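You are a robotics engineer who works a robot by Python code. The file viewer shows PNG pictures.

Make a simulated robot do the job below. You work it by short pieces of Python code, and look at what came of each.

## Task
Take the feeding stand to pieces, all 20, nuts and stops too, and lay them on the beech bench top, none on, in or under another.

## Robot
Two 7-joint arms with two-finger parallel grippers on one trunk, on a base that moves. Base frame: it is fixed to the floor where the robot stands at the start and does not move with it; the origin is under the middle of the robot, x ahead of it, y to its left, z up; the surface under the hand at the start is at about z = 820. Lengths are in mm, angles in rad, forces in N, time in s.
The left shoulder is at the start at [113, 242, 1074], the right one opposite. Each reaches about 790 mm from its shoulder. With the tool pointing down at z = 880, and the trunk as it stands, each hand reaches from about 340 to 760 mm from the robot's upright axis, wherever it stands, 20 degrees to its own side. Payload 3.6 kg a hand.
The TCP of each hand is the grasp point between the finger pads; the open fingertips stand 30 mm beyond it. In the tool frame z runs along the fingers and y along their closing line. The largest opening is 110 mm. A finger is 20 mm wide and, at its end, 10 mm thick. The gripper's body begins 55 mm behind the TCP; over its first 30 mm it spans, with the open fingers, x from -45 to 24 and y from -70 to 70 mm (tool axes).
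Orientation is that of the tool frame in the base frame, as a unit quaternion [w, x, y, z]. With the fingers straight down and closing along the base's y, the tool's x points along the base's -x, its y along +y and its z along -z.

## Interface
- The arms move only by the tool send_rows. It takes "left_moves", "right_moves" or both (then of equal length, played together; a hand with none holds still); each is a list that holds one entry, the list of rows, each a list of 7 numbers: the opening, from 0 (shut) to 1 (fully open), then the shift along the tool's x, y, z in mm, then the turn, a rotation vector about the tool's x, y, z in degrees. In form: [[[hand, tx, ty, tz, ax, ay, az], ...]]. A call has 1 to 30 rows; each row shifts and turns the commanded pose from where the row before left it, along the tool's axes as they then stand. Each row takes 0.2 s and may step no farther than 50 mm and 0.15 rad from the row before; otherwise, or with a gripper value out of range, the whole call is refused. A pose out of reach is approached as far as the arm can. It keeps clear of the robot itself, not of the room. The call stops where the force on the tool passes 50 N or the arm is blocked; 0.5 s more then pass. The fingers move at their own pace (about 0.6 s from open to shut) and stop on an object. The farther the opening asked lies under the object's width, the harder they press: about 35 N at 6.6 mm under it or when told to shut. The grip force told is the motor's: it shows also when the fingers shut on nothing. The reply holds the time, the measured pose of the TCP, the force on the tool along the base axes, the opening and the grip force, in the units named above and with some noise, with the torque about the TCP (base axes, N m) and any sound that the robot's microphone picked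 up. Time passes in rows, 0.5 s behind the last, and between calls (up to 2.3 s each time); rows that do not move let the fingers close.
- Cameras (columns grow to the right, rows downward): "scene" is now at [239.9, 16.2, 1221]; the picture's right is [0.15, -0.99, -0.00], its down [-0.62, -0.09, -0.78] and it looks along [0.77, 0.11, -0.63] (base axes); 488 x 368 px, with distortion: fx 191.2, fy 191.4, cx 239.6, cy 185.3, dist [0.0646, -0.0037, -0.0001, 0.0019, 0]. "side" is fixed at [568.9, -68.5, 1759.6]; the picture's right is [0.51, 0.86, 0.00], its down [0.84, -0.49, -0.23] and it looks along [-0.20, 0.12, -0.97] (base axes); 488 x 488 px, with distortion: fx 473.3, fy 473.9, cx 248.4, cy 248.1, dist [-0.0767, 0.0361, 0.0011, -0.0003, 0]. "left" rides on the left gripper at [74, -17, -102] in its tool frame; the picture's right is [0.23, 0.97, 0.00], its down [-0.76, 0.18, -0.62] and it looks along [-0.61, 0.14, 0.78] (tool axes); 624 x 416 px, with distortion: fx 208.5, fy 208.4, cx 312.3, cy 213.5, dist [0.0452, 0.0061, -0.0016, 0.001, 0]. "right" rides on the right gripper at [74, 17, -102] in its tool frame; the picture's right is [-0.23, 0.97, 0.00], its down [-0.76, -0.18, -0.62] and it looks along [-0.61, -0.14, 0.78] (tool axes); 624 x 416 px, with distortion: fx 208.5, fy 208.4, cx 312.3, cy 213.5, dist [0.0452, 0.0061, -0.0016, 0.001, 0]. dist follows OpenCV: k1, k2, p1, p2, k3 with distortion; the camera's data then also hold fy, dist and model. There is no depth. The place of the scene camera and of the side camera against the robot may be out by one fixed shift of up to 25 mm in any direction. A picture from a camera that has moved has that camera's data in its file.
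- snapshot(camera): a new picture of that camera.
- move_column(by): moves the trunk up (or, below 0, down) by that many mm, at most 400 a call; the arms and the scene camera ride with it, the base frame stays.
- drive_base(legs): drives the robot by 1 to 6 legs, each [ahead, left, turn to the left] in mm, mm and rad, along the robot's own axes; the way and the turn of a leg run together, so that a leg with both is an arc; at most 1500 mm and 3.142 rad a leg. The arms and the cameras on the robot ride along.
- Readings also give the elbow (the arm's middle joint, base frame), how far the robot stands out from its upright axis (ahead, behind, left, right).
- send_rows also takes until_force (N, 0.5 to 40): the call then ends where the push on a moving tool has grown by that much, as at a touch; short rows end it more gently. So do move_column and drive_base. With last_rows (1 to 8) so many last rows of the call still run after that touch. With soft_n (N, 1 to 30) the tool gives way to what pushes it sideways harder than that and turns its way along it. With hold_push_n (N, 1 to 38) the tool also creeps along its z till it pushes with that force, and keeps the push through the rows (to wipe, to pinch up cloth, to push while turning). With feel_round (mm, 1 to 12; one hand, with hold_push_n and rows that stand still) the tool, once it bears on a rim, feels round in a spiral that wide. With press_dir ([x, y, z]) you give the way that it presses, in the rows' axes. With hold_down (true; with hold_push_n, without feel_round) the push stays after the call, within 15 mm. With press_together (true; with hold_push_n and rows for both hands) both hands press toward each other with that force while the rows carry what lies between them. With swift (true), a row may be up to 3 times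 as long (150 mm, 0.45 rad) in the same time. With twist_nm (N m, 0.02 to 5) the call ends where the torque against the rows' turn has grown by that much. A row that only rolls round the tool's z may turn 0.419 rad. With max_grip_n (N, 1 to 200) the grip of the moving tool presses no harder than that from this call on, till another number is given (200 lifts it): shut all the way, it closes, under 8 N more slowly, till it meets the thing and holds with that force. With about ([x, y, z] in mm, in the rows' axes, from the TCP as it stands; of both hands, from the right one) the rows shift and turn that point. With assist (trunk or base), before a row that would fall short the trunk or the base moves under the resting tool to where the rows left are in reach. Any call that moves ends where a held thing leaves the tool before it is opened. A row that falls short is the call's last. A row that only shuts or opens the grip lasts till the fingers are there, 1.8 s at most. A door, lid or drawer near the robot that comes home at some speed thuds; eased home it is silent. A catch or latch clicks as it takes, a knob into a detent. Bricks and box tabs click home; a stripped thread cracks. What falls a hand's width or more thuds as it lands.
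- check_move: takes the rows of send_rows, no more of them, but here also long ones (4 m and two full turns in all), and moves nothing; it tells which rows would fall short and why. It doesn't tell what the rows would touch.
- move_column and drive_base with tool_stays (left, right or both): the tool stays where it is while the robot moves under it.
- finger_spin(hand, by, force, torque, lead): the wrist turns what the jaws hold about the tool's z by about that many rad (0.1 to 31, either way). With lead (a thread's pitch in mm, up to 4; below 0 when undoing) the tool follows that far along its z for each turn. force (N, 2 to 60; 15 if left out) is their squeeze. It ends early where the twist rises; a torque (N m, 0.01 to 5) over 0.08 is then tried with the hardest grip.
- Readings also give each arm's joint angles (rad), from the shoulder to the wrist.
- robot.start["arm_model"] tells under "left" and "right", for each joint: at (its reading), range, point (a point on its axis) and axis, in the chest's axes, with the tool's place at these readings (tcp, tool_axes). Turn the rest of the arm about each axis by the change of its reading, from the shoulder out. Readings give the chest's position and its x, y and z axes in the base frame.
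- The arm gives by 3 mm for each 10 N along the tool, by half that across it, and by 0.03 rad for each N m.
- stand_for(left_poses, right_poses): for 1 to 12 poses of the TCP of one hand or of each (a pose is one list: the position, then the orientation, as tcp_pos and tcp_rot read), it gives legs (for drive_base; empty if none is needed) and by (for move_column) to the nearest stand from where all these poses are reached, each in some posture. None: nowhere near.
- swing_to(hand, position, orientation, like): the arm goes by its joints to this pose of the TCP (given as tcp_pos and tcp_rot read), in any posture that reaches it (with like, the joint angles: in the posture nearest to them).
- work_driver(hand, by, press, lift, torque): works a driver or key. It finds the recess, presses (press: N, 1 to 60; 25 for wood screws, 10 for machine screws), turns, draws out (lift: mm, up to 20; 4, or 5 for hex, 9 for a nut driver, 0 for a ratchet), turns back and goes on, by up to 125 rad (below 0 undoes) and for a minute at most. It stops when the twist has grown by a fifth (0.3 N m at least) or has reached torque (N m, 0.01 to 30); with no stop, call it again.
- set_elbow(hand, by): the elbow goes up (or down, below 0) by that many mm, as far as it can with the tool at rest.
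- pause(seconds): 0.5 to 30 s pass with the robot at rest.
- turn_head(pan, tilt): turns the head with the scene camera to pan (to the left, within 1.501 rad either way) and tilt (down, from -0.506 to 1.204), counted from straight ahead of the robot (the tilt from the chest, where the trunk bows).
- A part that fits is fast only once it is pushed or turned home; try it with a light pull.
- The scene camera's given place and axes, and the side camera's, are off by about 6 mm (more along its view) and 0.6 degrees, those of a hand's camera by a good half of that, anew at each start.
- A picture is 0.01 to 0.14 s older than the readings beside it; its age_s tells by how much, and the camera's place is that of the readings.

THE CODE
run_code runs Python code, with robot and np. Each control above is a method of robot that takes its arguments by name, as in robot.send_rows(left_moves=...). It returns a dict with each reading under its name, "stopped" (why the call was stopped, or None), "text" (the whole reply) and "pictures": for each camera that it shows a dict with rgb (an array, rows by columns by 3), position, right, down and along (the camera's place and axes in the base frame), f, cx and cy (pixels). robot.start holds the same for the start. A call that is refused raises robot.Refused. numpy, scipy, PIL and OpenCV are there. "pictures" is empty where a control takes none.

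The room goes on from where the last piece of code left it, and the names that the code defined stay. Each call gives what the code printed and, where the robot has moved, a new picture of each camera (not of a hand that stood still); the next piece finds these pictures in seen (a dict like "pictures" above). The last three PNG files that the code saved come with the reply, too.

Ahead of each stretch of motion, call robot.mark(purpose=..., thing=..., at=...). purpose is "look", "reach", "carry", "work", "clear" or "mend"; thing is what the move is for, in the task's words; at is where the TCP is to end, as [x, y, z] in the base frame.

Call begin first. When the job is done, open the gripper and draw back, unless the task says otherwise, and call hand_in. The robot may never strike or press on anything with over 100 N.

Request:
begin()

```text
The code runs in /workdir/runs/start0.
time_s: 0.0
left_tcp_pos: [304.6, 168.6, 1226.2]
left_tcp_rot: [-0.001, 0.0, 1.0, -0.001]
left_contact_force: [0.0, -0.3, -0.1]
left_wrist_torque: [0.0, -0.02, 0.01]
left_opening: 110.0
left_grip_force: 0.1
left_joint angles: [2.698, 0.693, -1.321, 1.89, -1.709, 2.66, -2.737]
left_elbow: [275.0, 418.5, 1274.3]
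right_tcp_pos: [381.5, -155.0, 1167.2]
right_tcp_rot: [-0.001, -0.001, 1.0, 0.0]
right_contact_force: [0.9, -0.3, 0.6]
right_wrist_torque: [0.01, 0.04, -0.01]
right_opening: 110.0
right_grip_force: 0.1
right_joint angles: [2.559, 0.67, -1.457, 1.885, -1.74, 2.41, -2.688]
right_elbow: [304.4, -413.3, 1252.3]
trunk travel left (down, up): [-192.0, 571.0]
robot x, y, heading: [-1.2, -1.3, 0.001]
stands out: [436.0, 270.0, 488.0, 476.0]
chest position: [95.1, 0.2, 1078.8]
chest axes: [[0.9654, 0.0, -0.261], [0.0, 1.0, 0.0], [0.261, 0.0, 0.9654]]
head pan, tilt: [0.148, 0.681]
at 0 s; pictures: scene, right, left, side
```

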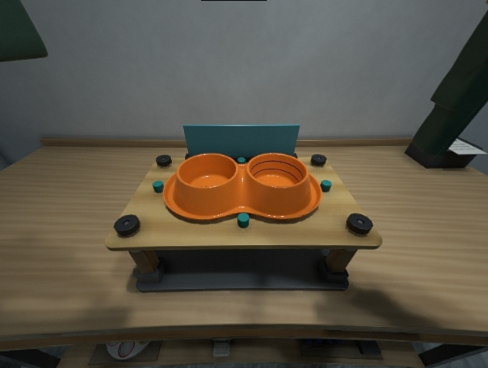

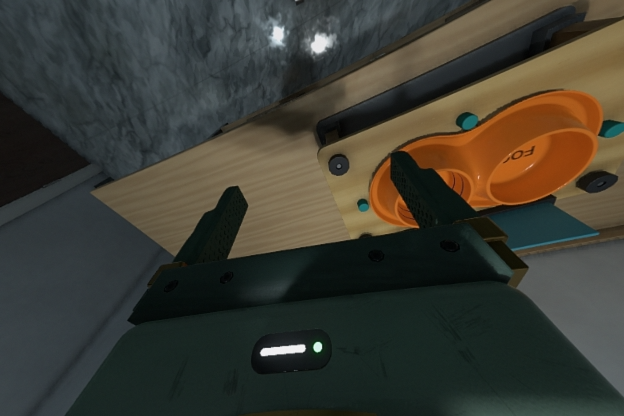

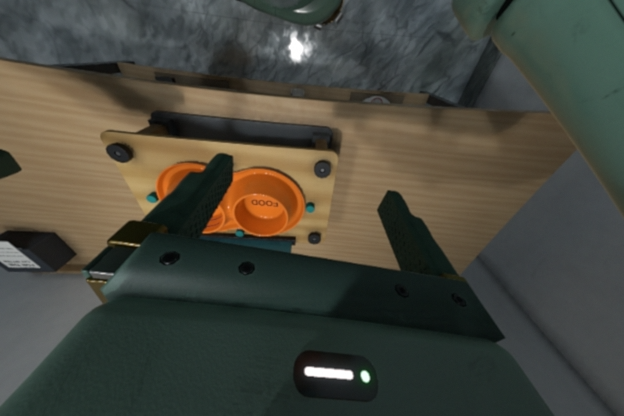

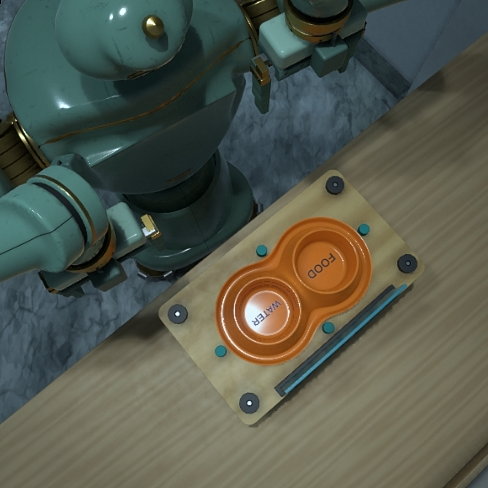

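```python
import cv2, json, pickle
from PIL import Image
S=robot.start
print(S.keys())
print(S['text'])
for k,v in S['pictures'].items():
    print(k,{a:b for a,b in v.items() if a!='rgb'})
def up(p,name,box=None,s=3):
    im=p['rgb'] if isinstance(p,dict) else p
    im=np.asarray(im,dtype=np.uint8)
    if box: im=im[box[1]:box[3],box[0]:box[2]]
    im=cv2.resize(im,None,fx=s,fy=s,interpolation=cv2.INTER_CUBIC)
    Image.fromarray(im).save(name)
P0=S['pictures']
up(P0['scene'],'a.png',(90,110,400,310),5)
up(P0['side'],'b.png',(140,150,440,440),5)
up(P0['right'],'c.png',(300,0,624,260),5)
print(S['arm_model'])
```

```text
dict_keys(['stopped', 'text', 'time_s', 'left_tcp_pos', 'left_tcp_rot', 'left_contact_force', 'left_wrist_torque', 'left_opening', 'left_grip_force', 'left_joint angles', 'left_elbow', 'right_tcp_pos', 'right_tcp_rot', 'right_contact_force', 'right_wrist_torque', 'right_opening', 'right_grip_force', 'right_joint angles', 'right_elbow', 'trunk travel left (down, up)', 'robot x, y, heading', 'stands out', 'chest position', 'chest axes', 'head pan, tilt', 'pictures', 'arm_model'])
time_s: 0.0
left_tcp_pos: [304.6, 168.6, 1226.2]
left_tcp_rot: [-0.001, 0.0, 1.0, -0.001]
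left_contact_force: [0.0, -0.3, -0.1]
left_wrist_torque: [0.0, -0.02, 0.01]
left_opening: 110.0
left_grip_force: 0.1
left_joint angles: [2.698, 0.693, -1.321, 1.89, -1.709, 2.66, -2.737]
left_elbow: [275.0, 418.5, 1274.3]
right_tcp_pos: [381.5, -155.0, 1167.2]
right_tcp_rot: [-0.001, -0.001, 1.0, 0.0]
right_contact_force: [0.9, -0.3, 0.6]
right_wrist_torque: [0.01, 0.04, -0.01]
right_opening: 110.0
right_grip_force: 0.1
right_joint angles: [2.559, 0.67, -1.457, 1.885, -1.74, 2.41, -2.688]
right_elbow: [304.4, -413.3, 1252.3]
trunk travel left (down, up): [-192.0, 571.0]
robot x, y, heading: [-1.2, -1.3, 0.001]
stands out: [436.0, 270.0, 488.0, 476.0]
chest position: [95.1, 0.2, 1078.8]
chest axes: [[0.9654, 0.0, -0.261], [0.0, 1.0, 0.0], [0.261, 0.0, 0.9654]]
head pan, tilt: [0.148, 0.681]
scene {'position': array([ 239.9,   16.2, 1221. ]), 'right': array([ 1.476e-01, -9.890e-01, -1.000e-04]), 'down': array([-0.6232, -0.0929, -0.7765]), 'along': array([ 0.768 ,  0.1147, -0.6301]), 'f': 191.2, 'cx': 239.6, 'cy': 185.3, 'fy': 191.4, 'dist': array([ 0.0646, -0.0037, -0.0001,  0.0019,  0.    ]), 'model': 'radial', 'age_s': 0.029}
right {'position': array([ 308.5, -137.7, 1270.6]), 'right': array([ 2.259e-01,  9.742e-01, -8.000e-04]), 'down': array([ 0.7635, -0.1765,  0.6212]), 'along': array([ 0.605 , -0.141 , -0.7837]), 'f': 208.5, 'cx': 312.3, 'cy': 213.5, 'fy': 208.4, 'dist': array([ 0.0452,  0.0061, -0.0016,  0.001 ,  0.    ]), 'model': 'radial', 'age_s': 0.035}
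left {'position': array([ 230.9,  151.3, 1330.2]), 'right': array([-0.2268,  0.9739, -0.0012]), 'down': array([0.7634, 0.1786, 0.6207]), 'along': array([ 0.6048,  0.1399, -0.7841]), 'f': 208.5, 'cx': 312.3, 'cy': 213.5, 'fy': 208.4, 'dist': array([ 0.0452,  0.0061, -0.0016,  0.001 ,  0.    ]), 'model': 'radial', 'age_s': 0.027}
side {'position': array([ 568.9,  -68.5, 1759.6]), 'right': array([0.5076, 0.8616, 0.    ]), 'down': array([ 0.8386, -0.4941, -0.2293]), 'along': array([-0.1975,  0.1164, -0.9734]), 'f': 473.3, 'cx': 248.4, 'cy': 248.1, 'fy': 473.9, 'dist': array([-0.0767,  0.0361,  0.0011, -0.0003,  0.    ]), 'model': 'radial', 'age_s': 0.025}
{'left': {'at': [2.69793, 0.69377, -1.32156, 1.89037, -1.70885, 2.66075, -2.73633], 'range': [[-1.15192, 2.96706], [-0.40143, 2.56563], [-2.56563, 2.56563], [0.03491, 2.51327], [-2.86234, 2.86234], [-2.86234, 2.86234], [-3.00197, 3.00197]], 'point': [[19.3, 173.7, 0.1], [19.3, 241.7, 0.1], [50.2, 301.6, 65.2], [123.4, 419.5, 236.3], [127.2, 346.6, 299.7], [114.8, 168.8, 380.7], [129.2, 168.7, 327.6]], 'axis': [[0.0, -1.0, 0.0], [-0.9034, 0.0, 0.4288], [-0.3296, -0.6394, -0.6946], [0.9431, -0.1896, -0.273], [0.0629, 0.9083, -0.4136], [0.199, 0.7967, 0.5706], [-0.2602, 0.0012, 0.9656]], 'slides': [False, False, False, False, False, False, False], 'tcp': [164.3, 168.5, 197.3], 'tool_axes': [[-0.9656, -0.0011, -0.2602], [-0.0007, 1.0, -0.0014], [0.2602, -0.0012, -0.9656]]}, 'right': {'at': [2.559, 0.67021, -1.45822, 1.8853, -1.74044, 2.41117, -2.68728], 'range': [[-1.15192, 2.96706], [-0.40143, 2.56563], [-2.56563, 2.56563], [0.03491, 2.51327], [-2.86234, 2.86234], [-2.86234, 2.86234], [-3.00197, 3.00197]], 'point': [[19.3, -173.7, 0.1], [19.3, -241.7, 0.1], [59.7, -299.9, 61.4], [160.9, -412.8, 221.2], [184.3, -337.0, 276.5],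 [203.9, -154.4, 344.4], [218.2, -154.4, 291.3]], 'axis': [[0.0, -1.0, 0.0], [0.8354, 0.0, -0.5497], [0.4308, -0.6211, 0.6547], [-0.8685, -0.0881, 0.4879], [0.1001, 0.9327, 0.3465], [-0.2373, 0.7779, -0.5818], [0.2602, 0.0002, -0.9655]], 'slides': [False, False, False, False, False, False, False], 'tcp': [253.3, -154.4, 161.0], 'tool_axes': [[-0.9655, -0.0006, -0.2602], [-0.0007, 1.0, 0.0], [0.2602, 0.0002, -0.9655]]}}
at 0 s; pictures: a.png, b.png, c.png
```

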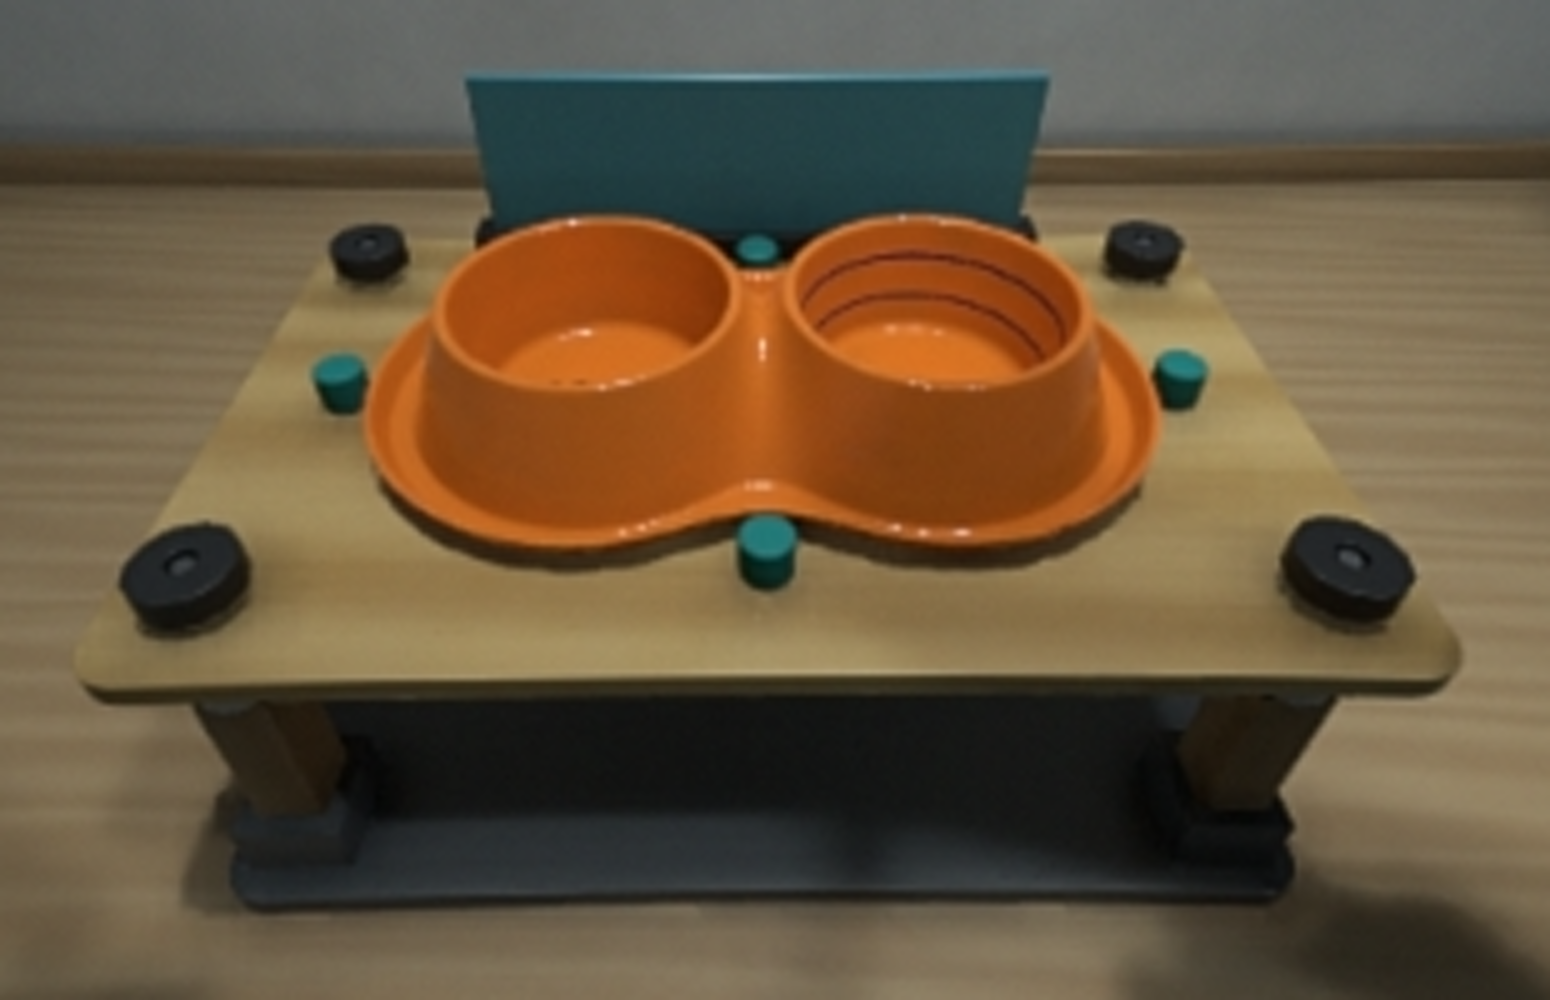

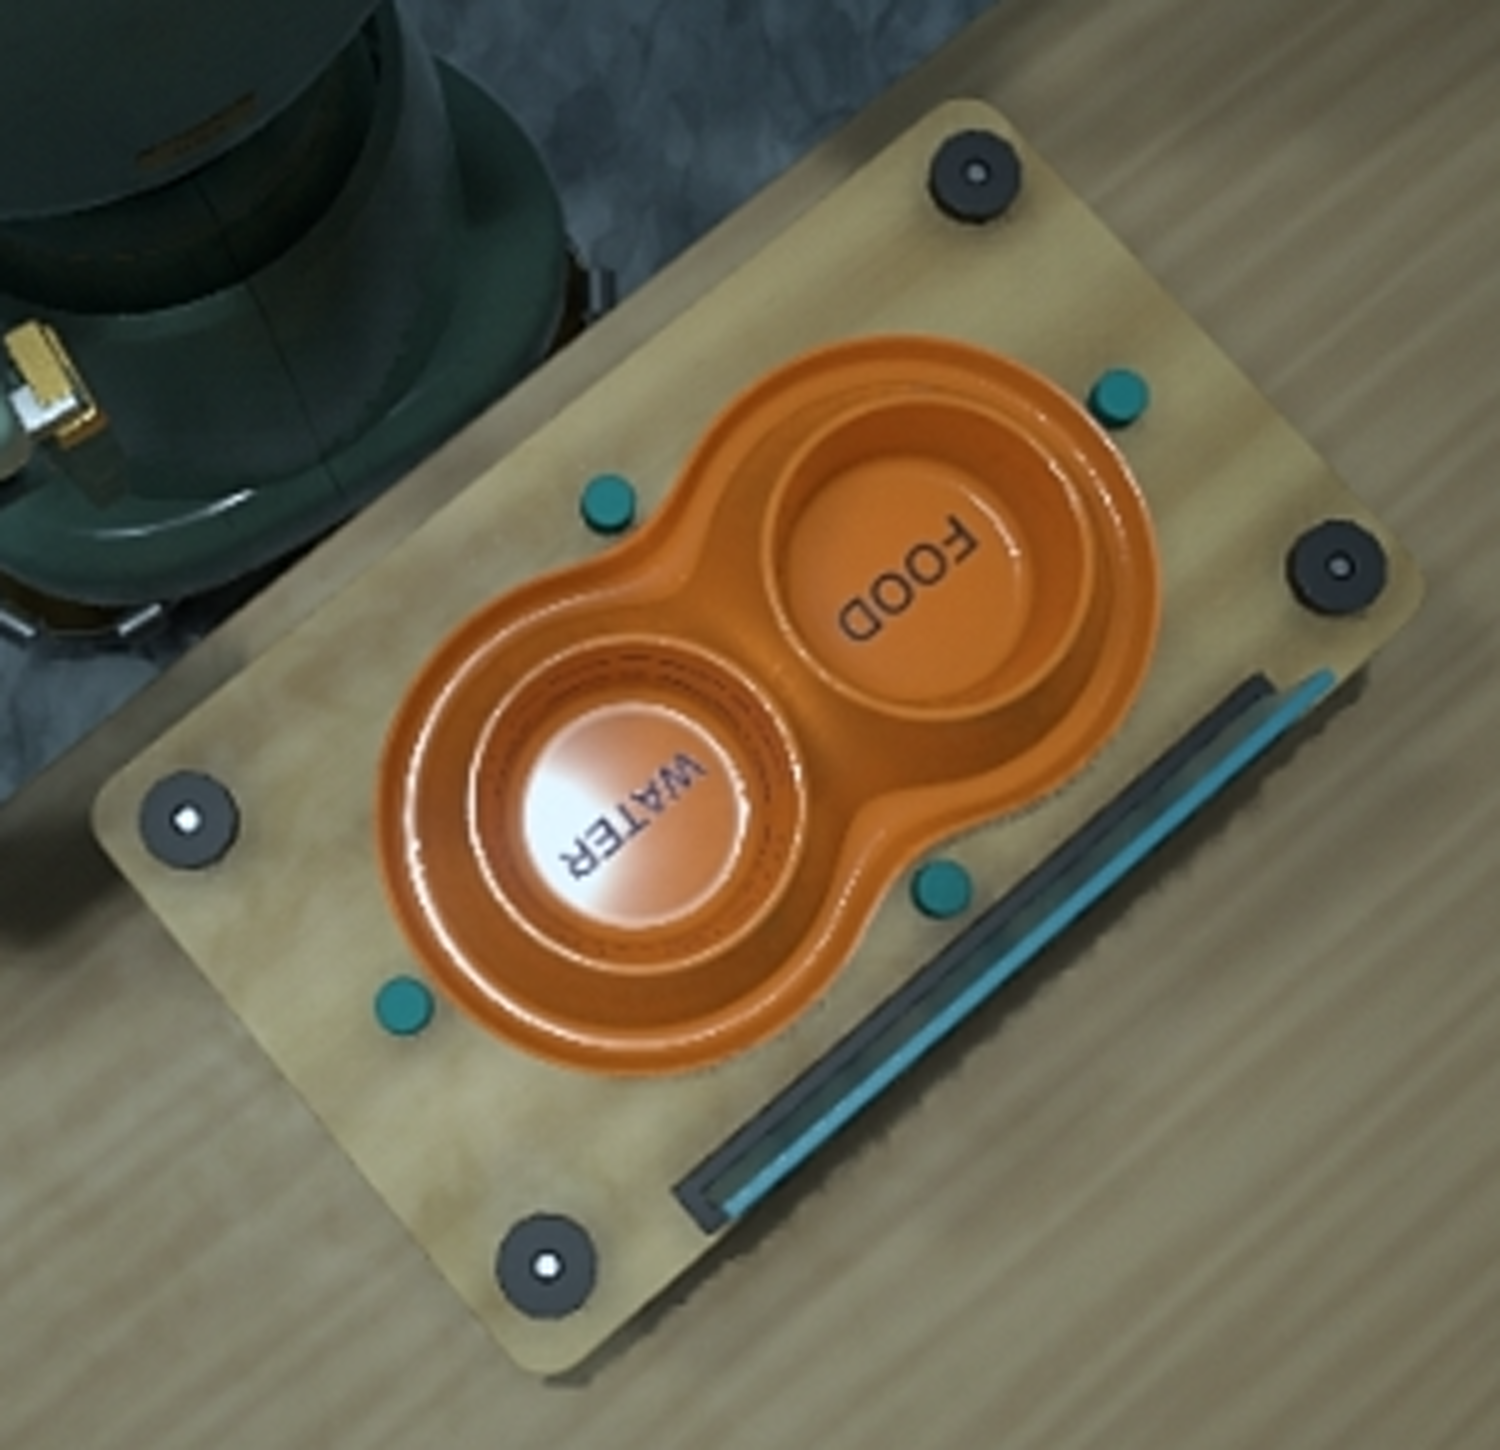

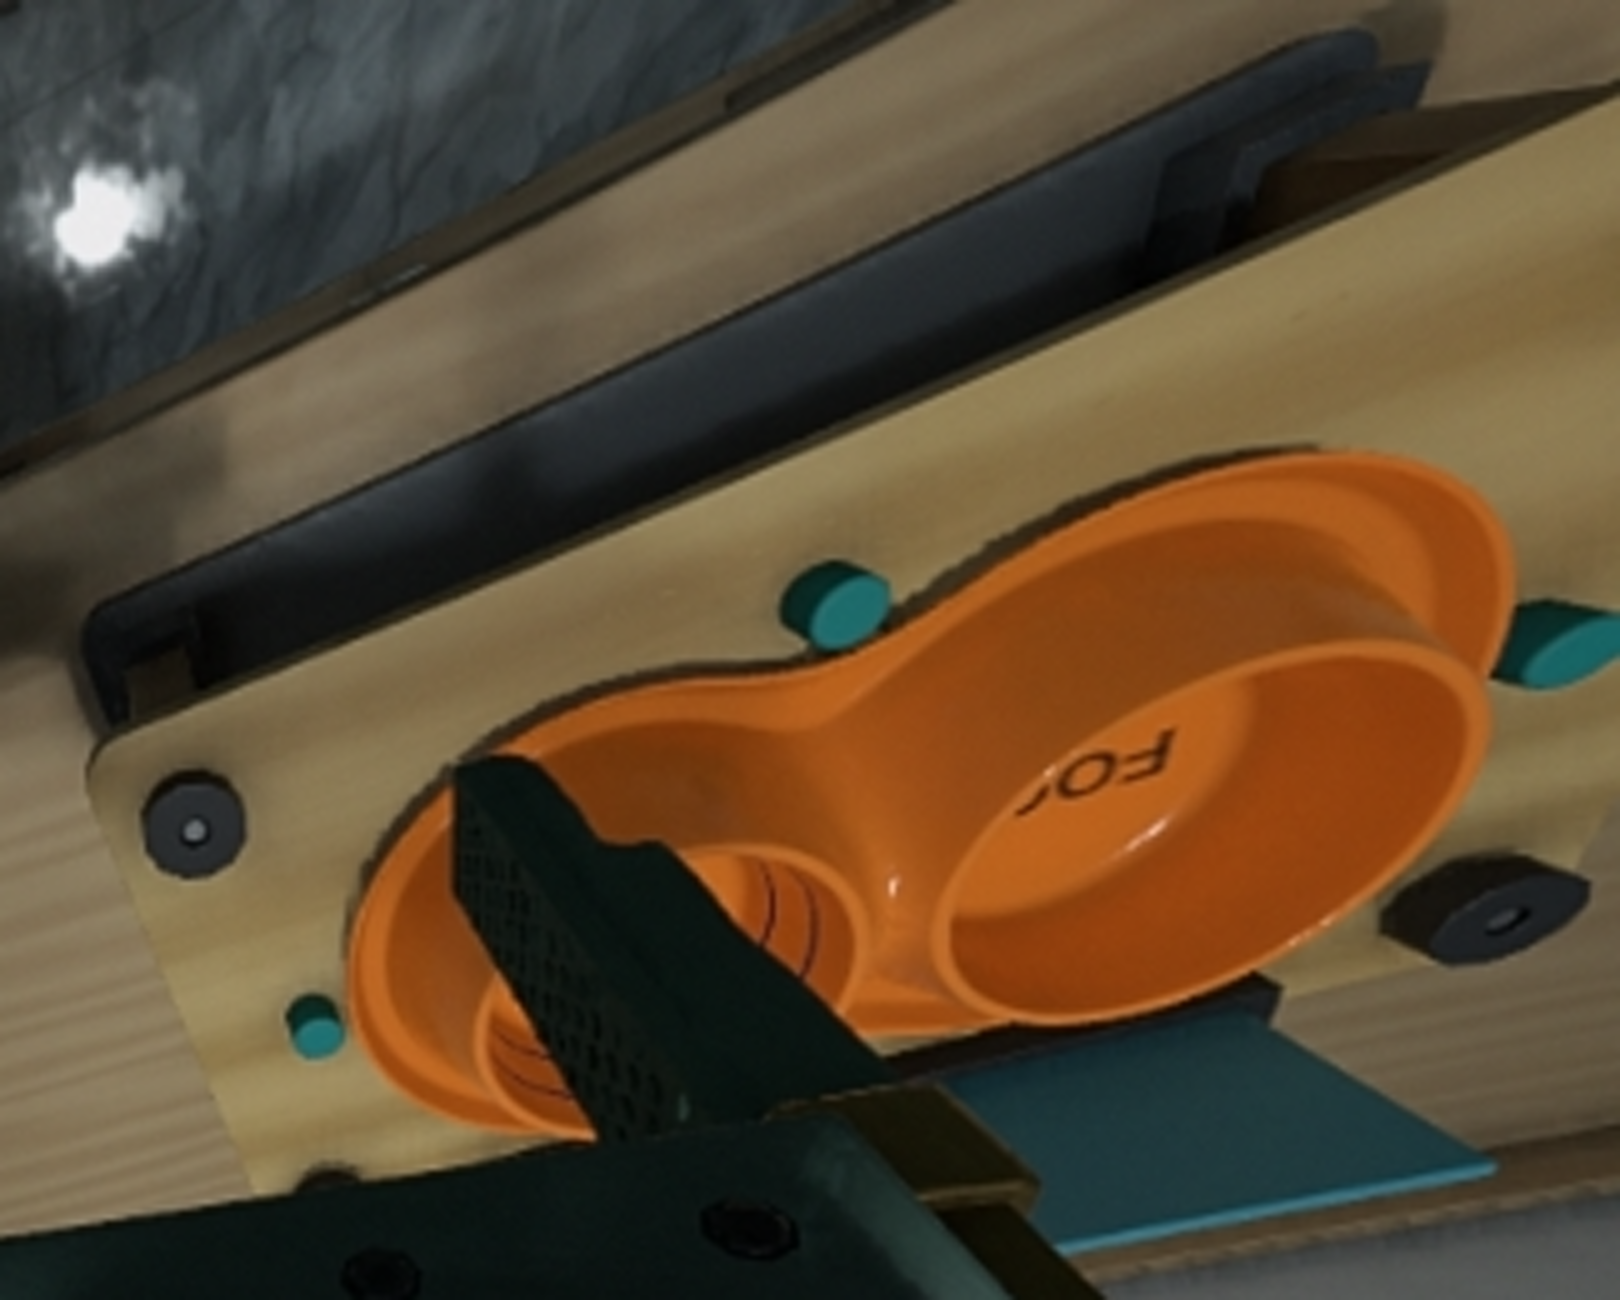

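```python
from scipy.spatial.transform import Rotation as Rot
from scipy.optimize import least_squares
def snap(cam,n=1):
    acc=None
    for i in range(n):
        r=robot.snapshot(camera=cam); p=r['pictures'][cam]
        a=np.asarray(p['rgb'],float); acc=a if acc is None else acc+a
    p=dict(p); p['rgbf']=acc/n; p['rgb']=(acc/n).round().astype(np.uint8); p['r']={k:v for k,v in r.items() if k!='pictures'}
    return p
def KK(p): return np.array([[p['f'],0,p['cx']],[0,p.get('fy',p['f']),p['cy']],[0,0,1.]])
def RR(p):
    R=np.array([p['right'],p['down'],p['along']],float); u,s,vt=np.linalg.svd(R); return u@vt
def ray(p,uv):
    n=cv2.undistortPointsIter(np.array([[uv]],float),KK(p),np.array(p['dist'],float),None,None,(3,100,1e-10))[0,0]
    d=RR(p).T@np.array([n[0],n[1],1.]); return np.array(p['position'],float),d/np.linalg.norm(d)
def onz(p,uv,z):
    o,d=ray(p,uv); return o+d*(z-o[2])/d[2]
def proj(p,X):
    X=np.atleast_2d(np.array(X,float)); c=(X-np.array(p['position']))@RR(p).T
    uv,_=cv2.projectPoints(c,np.zeros(3),np.zeros(3),KK(p),np.array(p['dist'],float)); return uv[:,0]
def tri(obs):
    A=np.zeros((3,3));b=np.zeros(3)
    for p,uv in obs:
        o,d=ray(p,uv); M=np.eye(3)-np.outer(d,d); A+=M;b+=M@o
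    X=np.linalg.solve(A,b)
    return X,[np.round(proj(p,X)[0]-uv,1) for p,uv in obs]
def up(p,name,box=None,s=3,g=1.0,pts=None,grid=0):
    im=p.get('rgbf',p['rgb']) if isinstance(p,dict) else p
    im=np.asarray(im,dtype=np.float32)
    if not box: box=(0,0,im.shape[1],im.shape[0])
    im=im[box[1]:box[3],box[0]:box[2]]
    im=cv2.resize(im,None,fx=s,fy=s,interpolation=cv2.INTER_CUBIC)
    im=(255*(np.clip(im,0,255)/255)**g).astype(np.uint8).copy()
    if pts is not None:
        for u,v in pts:
            cv2.circle(im,(int(round((u-box[0]+.5)*s-.5)),int(round((v-box[1]+.5)*s-.5))),2,(255,0,0),-1)
    Image.fromarray(im).save(name)
def px(box,s,x,y): return (box[0]+(x+.5)/s-.5, box[1]+(y+.5)/s-.5)
np.set_printoptions(precision=1,suppress=True,linewidth=150)
A0={c:snap(c,8) for c in ['scene','side','left','right']}
print(A0['scene']['r'])
up(A0['scene'],'a.png',(100,200,390,310),6,0.55)
up(A0['left'],'b.png',(0,90,360,290),5,0.7)
up(A0['scene'],'c.png',None,3,0.7)
```

```text
{'stopped': None, 'text': 'taken', 'taken': ''}
at 0 s; pictures: a.png, b.png, c.png
```

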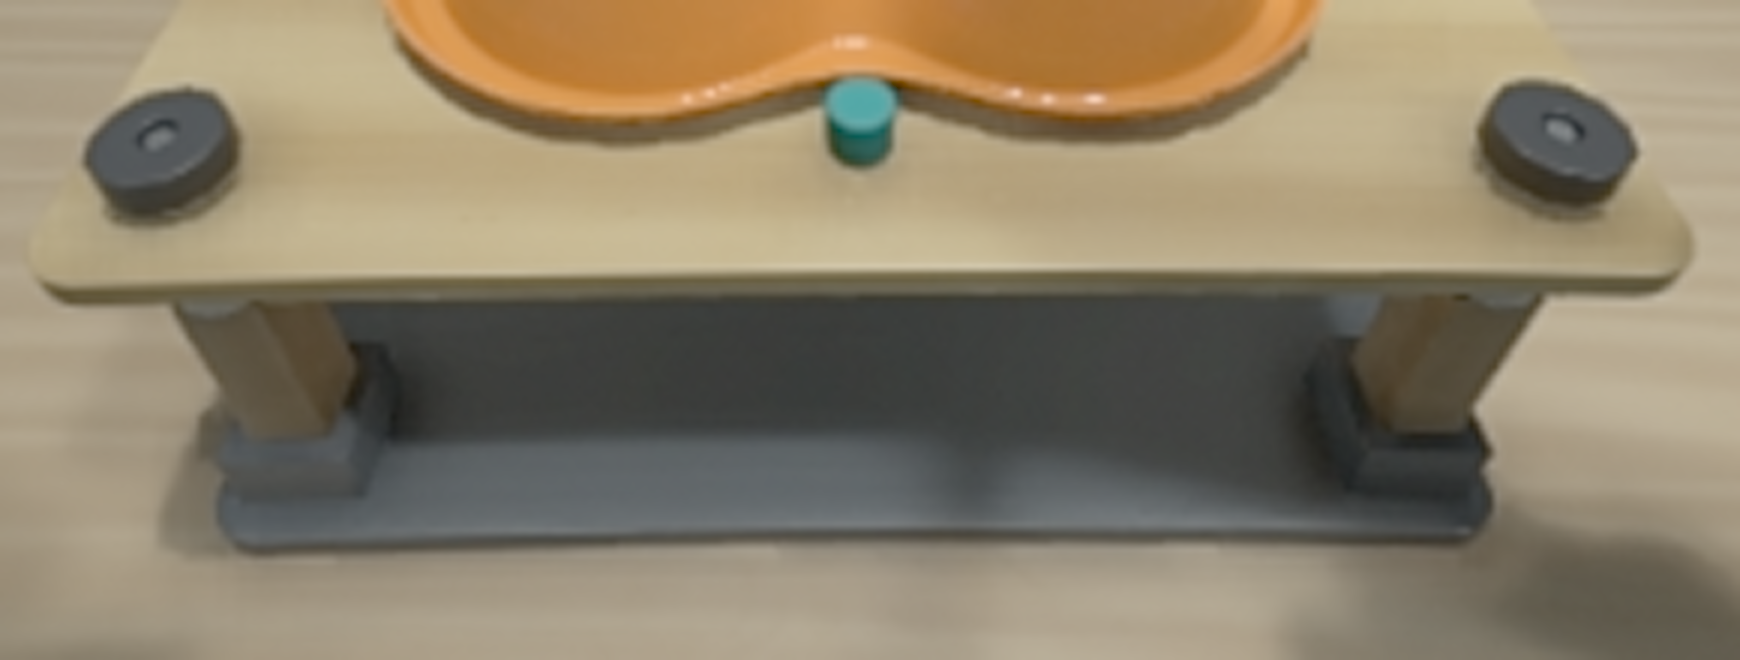

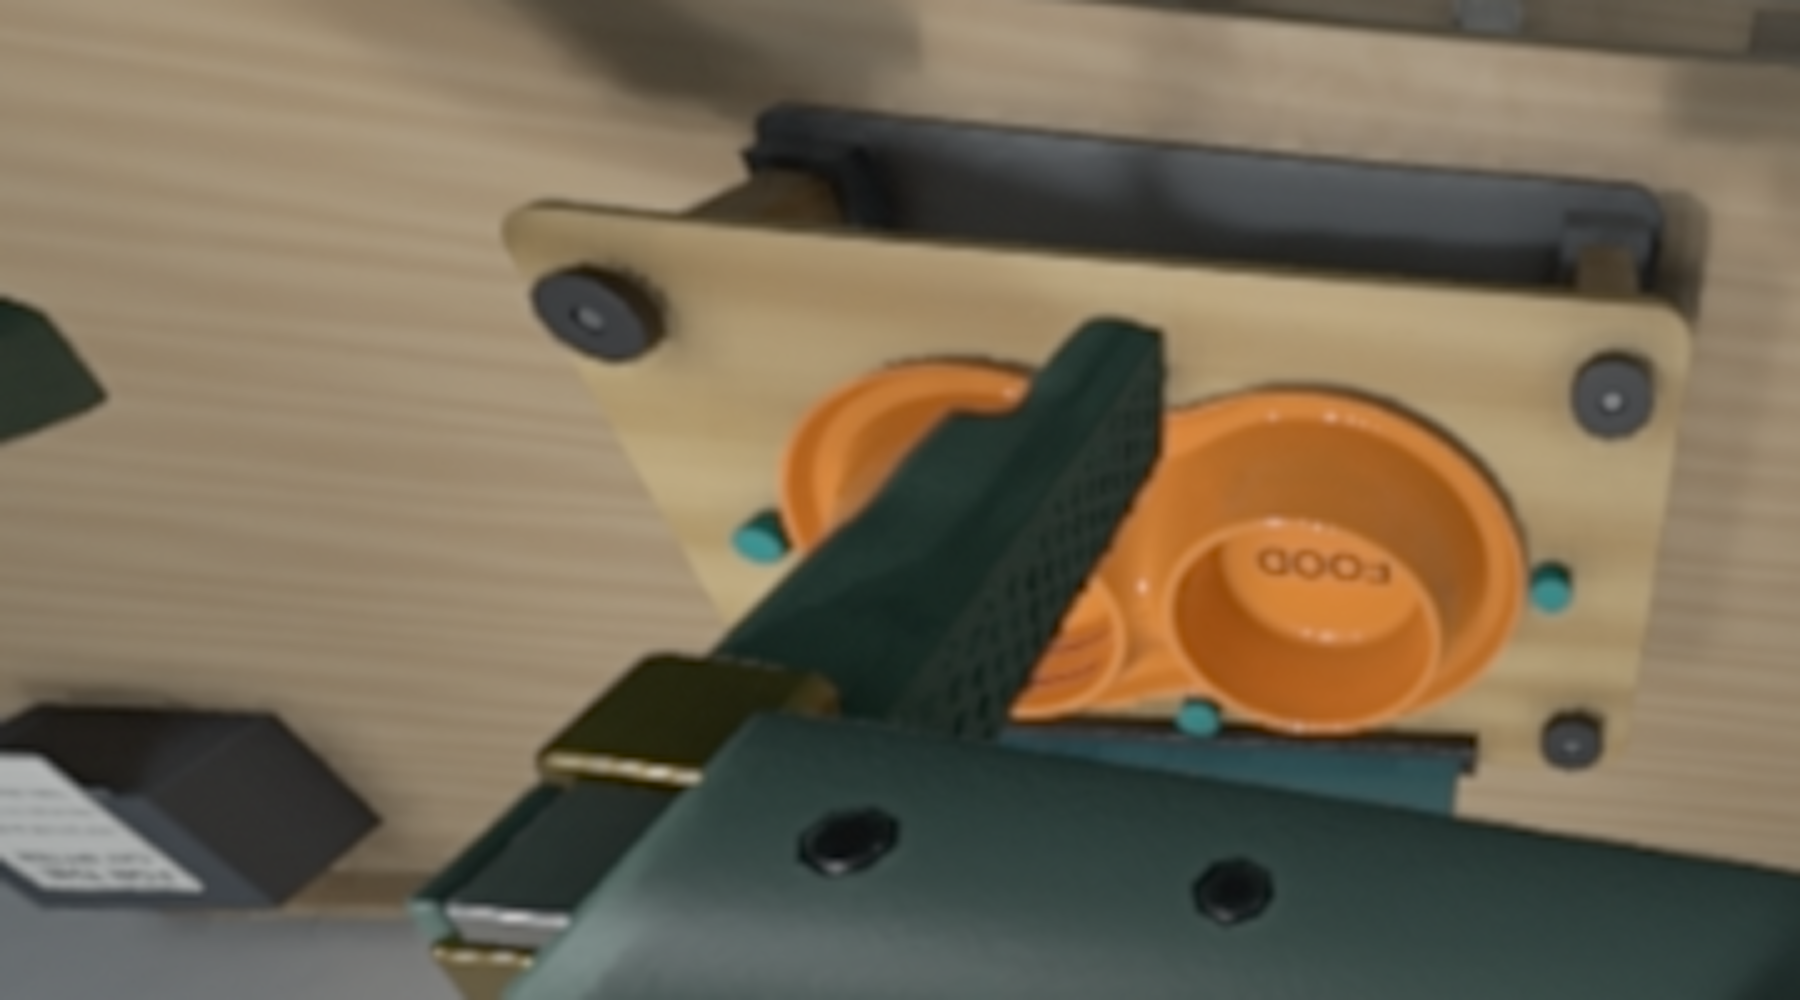

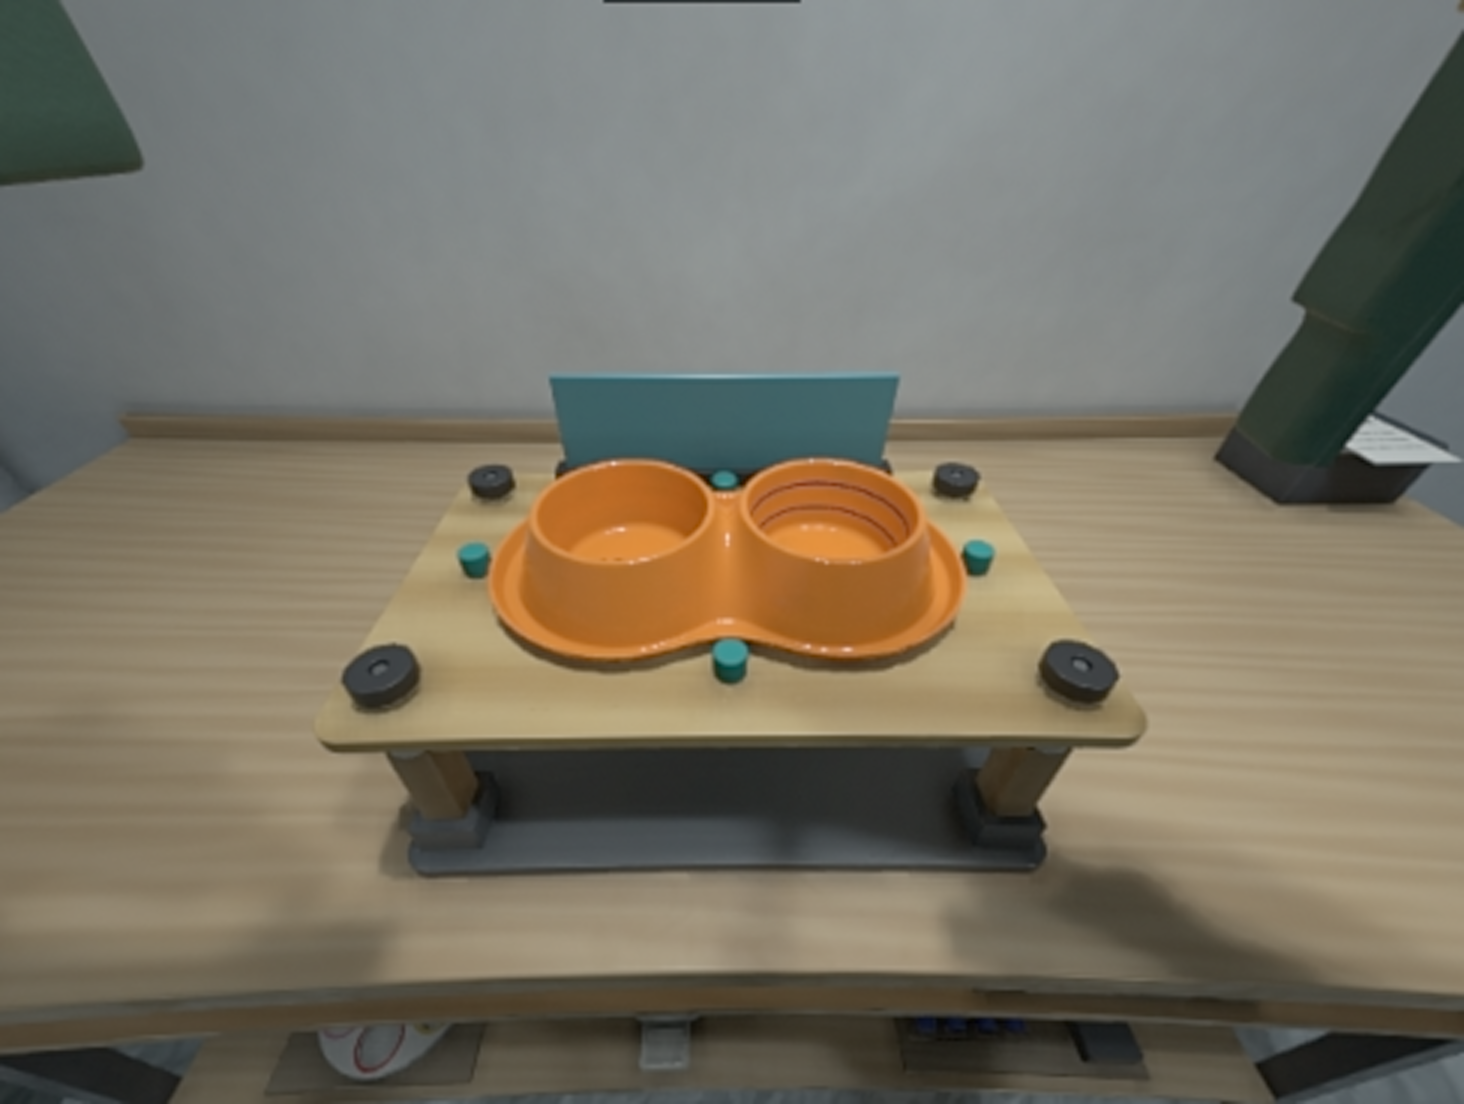

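```python
obs0={
'scene':((90,110),5,dict(nNL=(182,562),nNR=(1353,556),nFL=(368,245),nFR=(1145,243),sL=(339,369),sR=(1182,365),sN=(767,537),sF=(757,249),gL=(467,76),gR=(1049,75))),
'side':((140,150),5,dict(nNL=(976,172),nFL=(1339,566),nNR=(187,819),nFR=(547,1266),sL=(1121,396),sR=(403,1006),sN=(609,501),sF=(943,888),gL=(1331,675),gR=(727,1213))),
'right':((300,0),5,dict(nNR=(195,831),nFL=(1508,915),sN=(848,612),sR=(318,1037),sL=(1570,650),gL=(1497,1165))),
'left':((0,90),5,dict(nNR=(588,318),nNL=(1612,402),nFL=(1571,746),sR=(757,543),sL=(1551,594),sF=(1197,720)))}
O={c:{k:px(b,s,*v) for k,v in d.items()} for c,(b,s,d) in obs0.items()}
names=list(O['scene'])
for n in names:
    print(n,*tri([(P0[c],O[c][n]) for c in O if n in O[c]]))
def adj(p,d):
    q=dict(p); R=RR(p); Rn=Rot.from_rotvec(d[3:]).as_matrix()@R
    q['position']=np.array(p['position'])+R.T@d[:3]; q['right'],q['down'],q['along']=Rn; return q
cams=list(O)
X0=np.array([tri([(P0[c],O[c][n]) for c in O if n in O[c]])[0] for n in names])
def res(x):
    r=[]; X=x[24:].reshape(-1,3)
    for i,c in enumerate(cams):
        d=x[6*i:6*i+6]; q=adj(P0[c],d)
        for n,uv in O[c].items(): r+=list((proj(q,X[names.index(n)])[0]-uv)/0.3)
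        sp,sr=((12,0.007) if c in('scene','side') else (2.2,0.004))
        r+=list(d[:3]/sp)+list(d[3:]/sr)
    r+=list((X[:4,2]-X[:4,2].mean())/0.3)+list((X[4:8,2]-X[4:8,2].mean())/0.3)
    return np.array(r)
sol=least_squares(res,np.r_[np.zeros(24),X0.ravel()],x_scale='jac')
print(sol.cost)
D={c:sol.x[6*i:6*i+6] for i,c in enumerate(cams)}
for c in cams: print(c,RR(P0[c]).T@D[c][:3],np.degrees(D[c][3:]).round(2).tolist())
XX=dict(zip(names,sol.x[24:].reshape(-1,3)))
for n in names: print(n,XX[n])
```

```text
nNL [ 392.9  204.6 1003.1] [array([-2.1,  3.2]), array([-0.8,  0. ]), array([-0.7,  3.1])]
nNR [ 447.9 -129.9  994.8] [array([0.2, 5.6]), array([ 0.5, -0.6]), array([1.2, 1.4]), array([-2.7,  3.1])]
nFL [569.6 233.7 992.3] [array([0.4, 4.7]), array([-2.5,  1.7]), array([9.2, 2.7]), array([0.2, 2.2])]
nFR [ 626.  -100.5 1000.8] [array([0.3, 0. ]), array([ 0.3, -0.1])]
sL [485.  203.8 993.2] [array([0.6, 5.6]), array([-1.5,  2. ]), array([13.2,  0.8]), array([-0.5,  2.2])]
sR [ 533.2 -100.2  993.6] [array([0.2, 5.2]), array([-0.4, -0.9]), array([1.8, 2.2]), array([-1.5,  3.1])]
sN [429.2  37.  997.8] [array([1.5, 3.8]), array([-0.9,  1.6]), array([6.7, 1.9])]
sF [588.7  66.  998.9] [array([-0.3,  3. ]), array([-0.9, -0.9]), array([-0.7,  3.4])]
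gL [ 596.1  185.6 1061.9] [array([0.2, 4.4]), array([-2.1,  1.8]), array([11.5,  6. ])]
gR [ 634.1  -47.  1069.6] [array([0.1, 0. ]), array([ 0.1, -0. ])]
14.417742336033594
scene [ -4.7   0.7 -17.1] [-0.02, -0.13, 0.16]
side [  2.7  -0.8 -10.2] [0.2, -0.16, -0.29]
right [-1.  -0.8  2.3] [-0.03, 0.07, -0.23]
left [ 1.   0.8 -1.3] [0.14, -0.31, 0.26]
nNL [398.3 210.2 979.8]
nNR [ 452.9 -132.   979.9]
nFL [576.3 238.9 979.7]
nFR [ 632.  -102.9  979.6]
sL [490.3 208.3 980. ]
sR [ 539.9 -101.5  980.1]
sN [432.8  40.3 980.1]
sF [597.6  66.8 980.3]
gL [ 602.4  189.7 1048.9]
gR [ 640.6  -48.3 1048.9]
at 0 s; pictures: none, as the robot has not moved
```

```python
def C(p,c): return adj(p,D[c])
def ortho(p,z,xr,yr,s=1.0,g=0.7,step=100,frame=None):
    xs=np.arange(xr[1],xr[0],-1/s); ys=np.arange(yr[1],yr[0],-1/s)
    Xg,Yg=np.meshgrid(xs,ys,indexing='ij'); Pn=np.stack([Xg.ravel(),Yg.ravel(),np.full(Xg.size,z)],1)
    if frame is not None: Pn=frame(Pn)
    c=(Pn-np.array(p['position']))@RR(p).T
    ok=c[:,2]>10; x=c[:,0]/np.maximum(c[:,2],1); y=c[:,1]/np.maximum(c[:,2],1); r2=x*x+y*y; k=p['dist']
    ok&=r2<4
    f=1+k[0]*r2+k[1]*r2*r2
    u=p['f']*(x*f+2*k[2]*x*y+k[3]*(r2+2*x*x))+p['cx']; v=p['fy']*(y*f+k[2]*(r2+2*y*y)+2*k[3]*x*y)+p['cy']
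    u[~ok]=-100
    im=cv2.remap(np.asarray(p.get('rgbf',p['rgb']),np.float32),u.reshape(Xg.shape).astype(np.float32),v.reshape(Xg.shape).astype(np.float32),cv2.INTER_CUBIC)
    im=(255*(np.clip(im,0,255)/255)**g).astype(np.uint8).copy()
    if step:
        ov=im.copy()
        for x in np.arange(np.ceil(xr[0]/step)*step,xr[1],step):
            r=int(round((xr[1]-x)*s)); cv2.line(ov,(0,r),(im.shape[1],r),(255,255,255),1)
        for y in np.arange(np.ceil(yr[0]/step)*step,yr[1],step):
            r=int(round((yr[1]-y)*s)); cv2.line(ov,(r,0),(r,im.shape[0]),(255,255,255),1)
        im=cv2.addWeighted(im,0.72,ov,0.28,0)
        for x in np.arange(np.ceil(xr[0]/step)*step,xr[1],step):
            r=int(round((xr[1]-x)*s)); cv2.putText(im,str(int(x)),(2,r-2),0,0.4,(255,255,0),1)
        for y in np.arange(np.ceil(yr[0]/step)*step,yr[1],step):
            r=int(round((yr[1]-y)*s)); cv2.putText(im,str(int(y)),(r+2,12),0,0.4,(255,255,0),1)
    return im
def sv(im,n): Image.fromarray(im).save(n)
ctr=np.mean([XX[k] for k in ['nNL','nNR','nFL','nFR']],0)
v=(XX['nNL']-XX['nNR']+XX['nFL']-XX['nFR']); yaw=np.arctan2(-v[0],v[1]); print(ctr,np.degrees(yaw))
def W(Pn):
    Pn=np.array(Pn,float); R=Rot.from_euler('z',yaw).as_matrix(); return Pn@R.T+np.r_[ctr[:2],0]
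def L(Pn):
    Pn=np.array(Pn,float); R=Rot.from_euler('z',yaw).as_matrix(); return (Pn-np.r_[ctr[:2],0])@R
for n in names: print(n,L(XX[n]))
ims=[ortho(C(A0[c],c),820,(200,1050),(-900,1000),0.8) for c in ['scene','side','left','right']]
sv(np.vstack(ims[:2]),'a.png'); sv(np.vstack(ims[2:]),'b.png')
ims=[ortho(C(A0[c],c),968,(-140,140),(-220,220),2,step=20,frame=W) for c in ['scene','side','left','right']]
sv(np.vstack([np.hstack(ims[:2]),np.hstack(ims[2:])]),'c.png')
```

```text
[514.9  53.5 979.7] 9.164414017055092
nNL [-90.2 173.2 979.8]
nNR [ -90.7 -173.3  979.9]
nFL [ 90.2 173.2 979.7]
nFR [  90.7 -173.1  979.6]
sL [  0.4 156.7 980. ]
sR [  -0.  -157.1  980.1]
sN [-83.1   0.  980.1]
sF [ 83.8  -0.1 980.3]
gL [ 108.1  120.5 1048.9]
gR [ 107.9 -120.6 1048.9]
at 0 s; pictures: a.png, b.png, c.png
```

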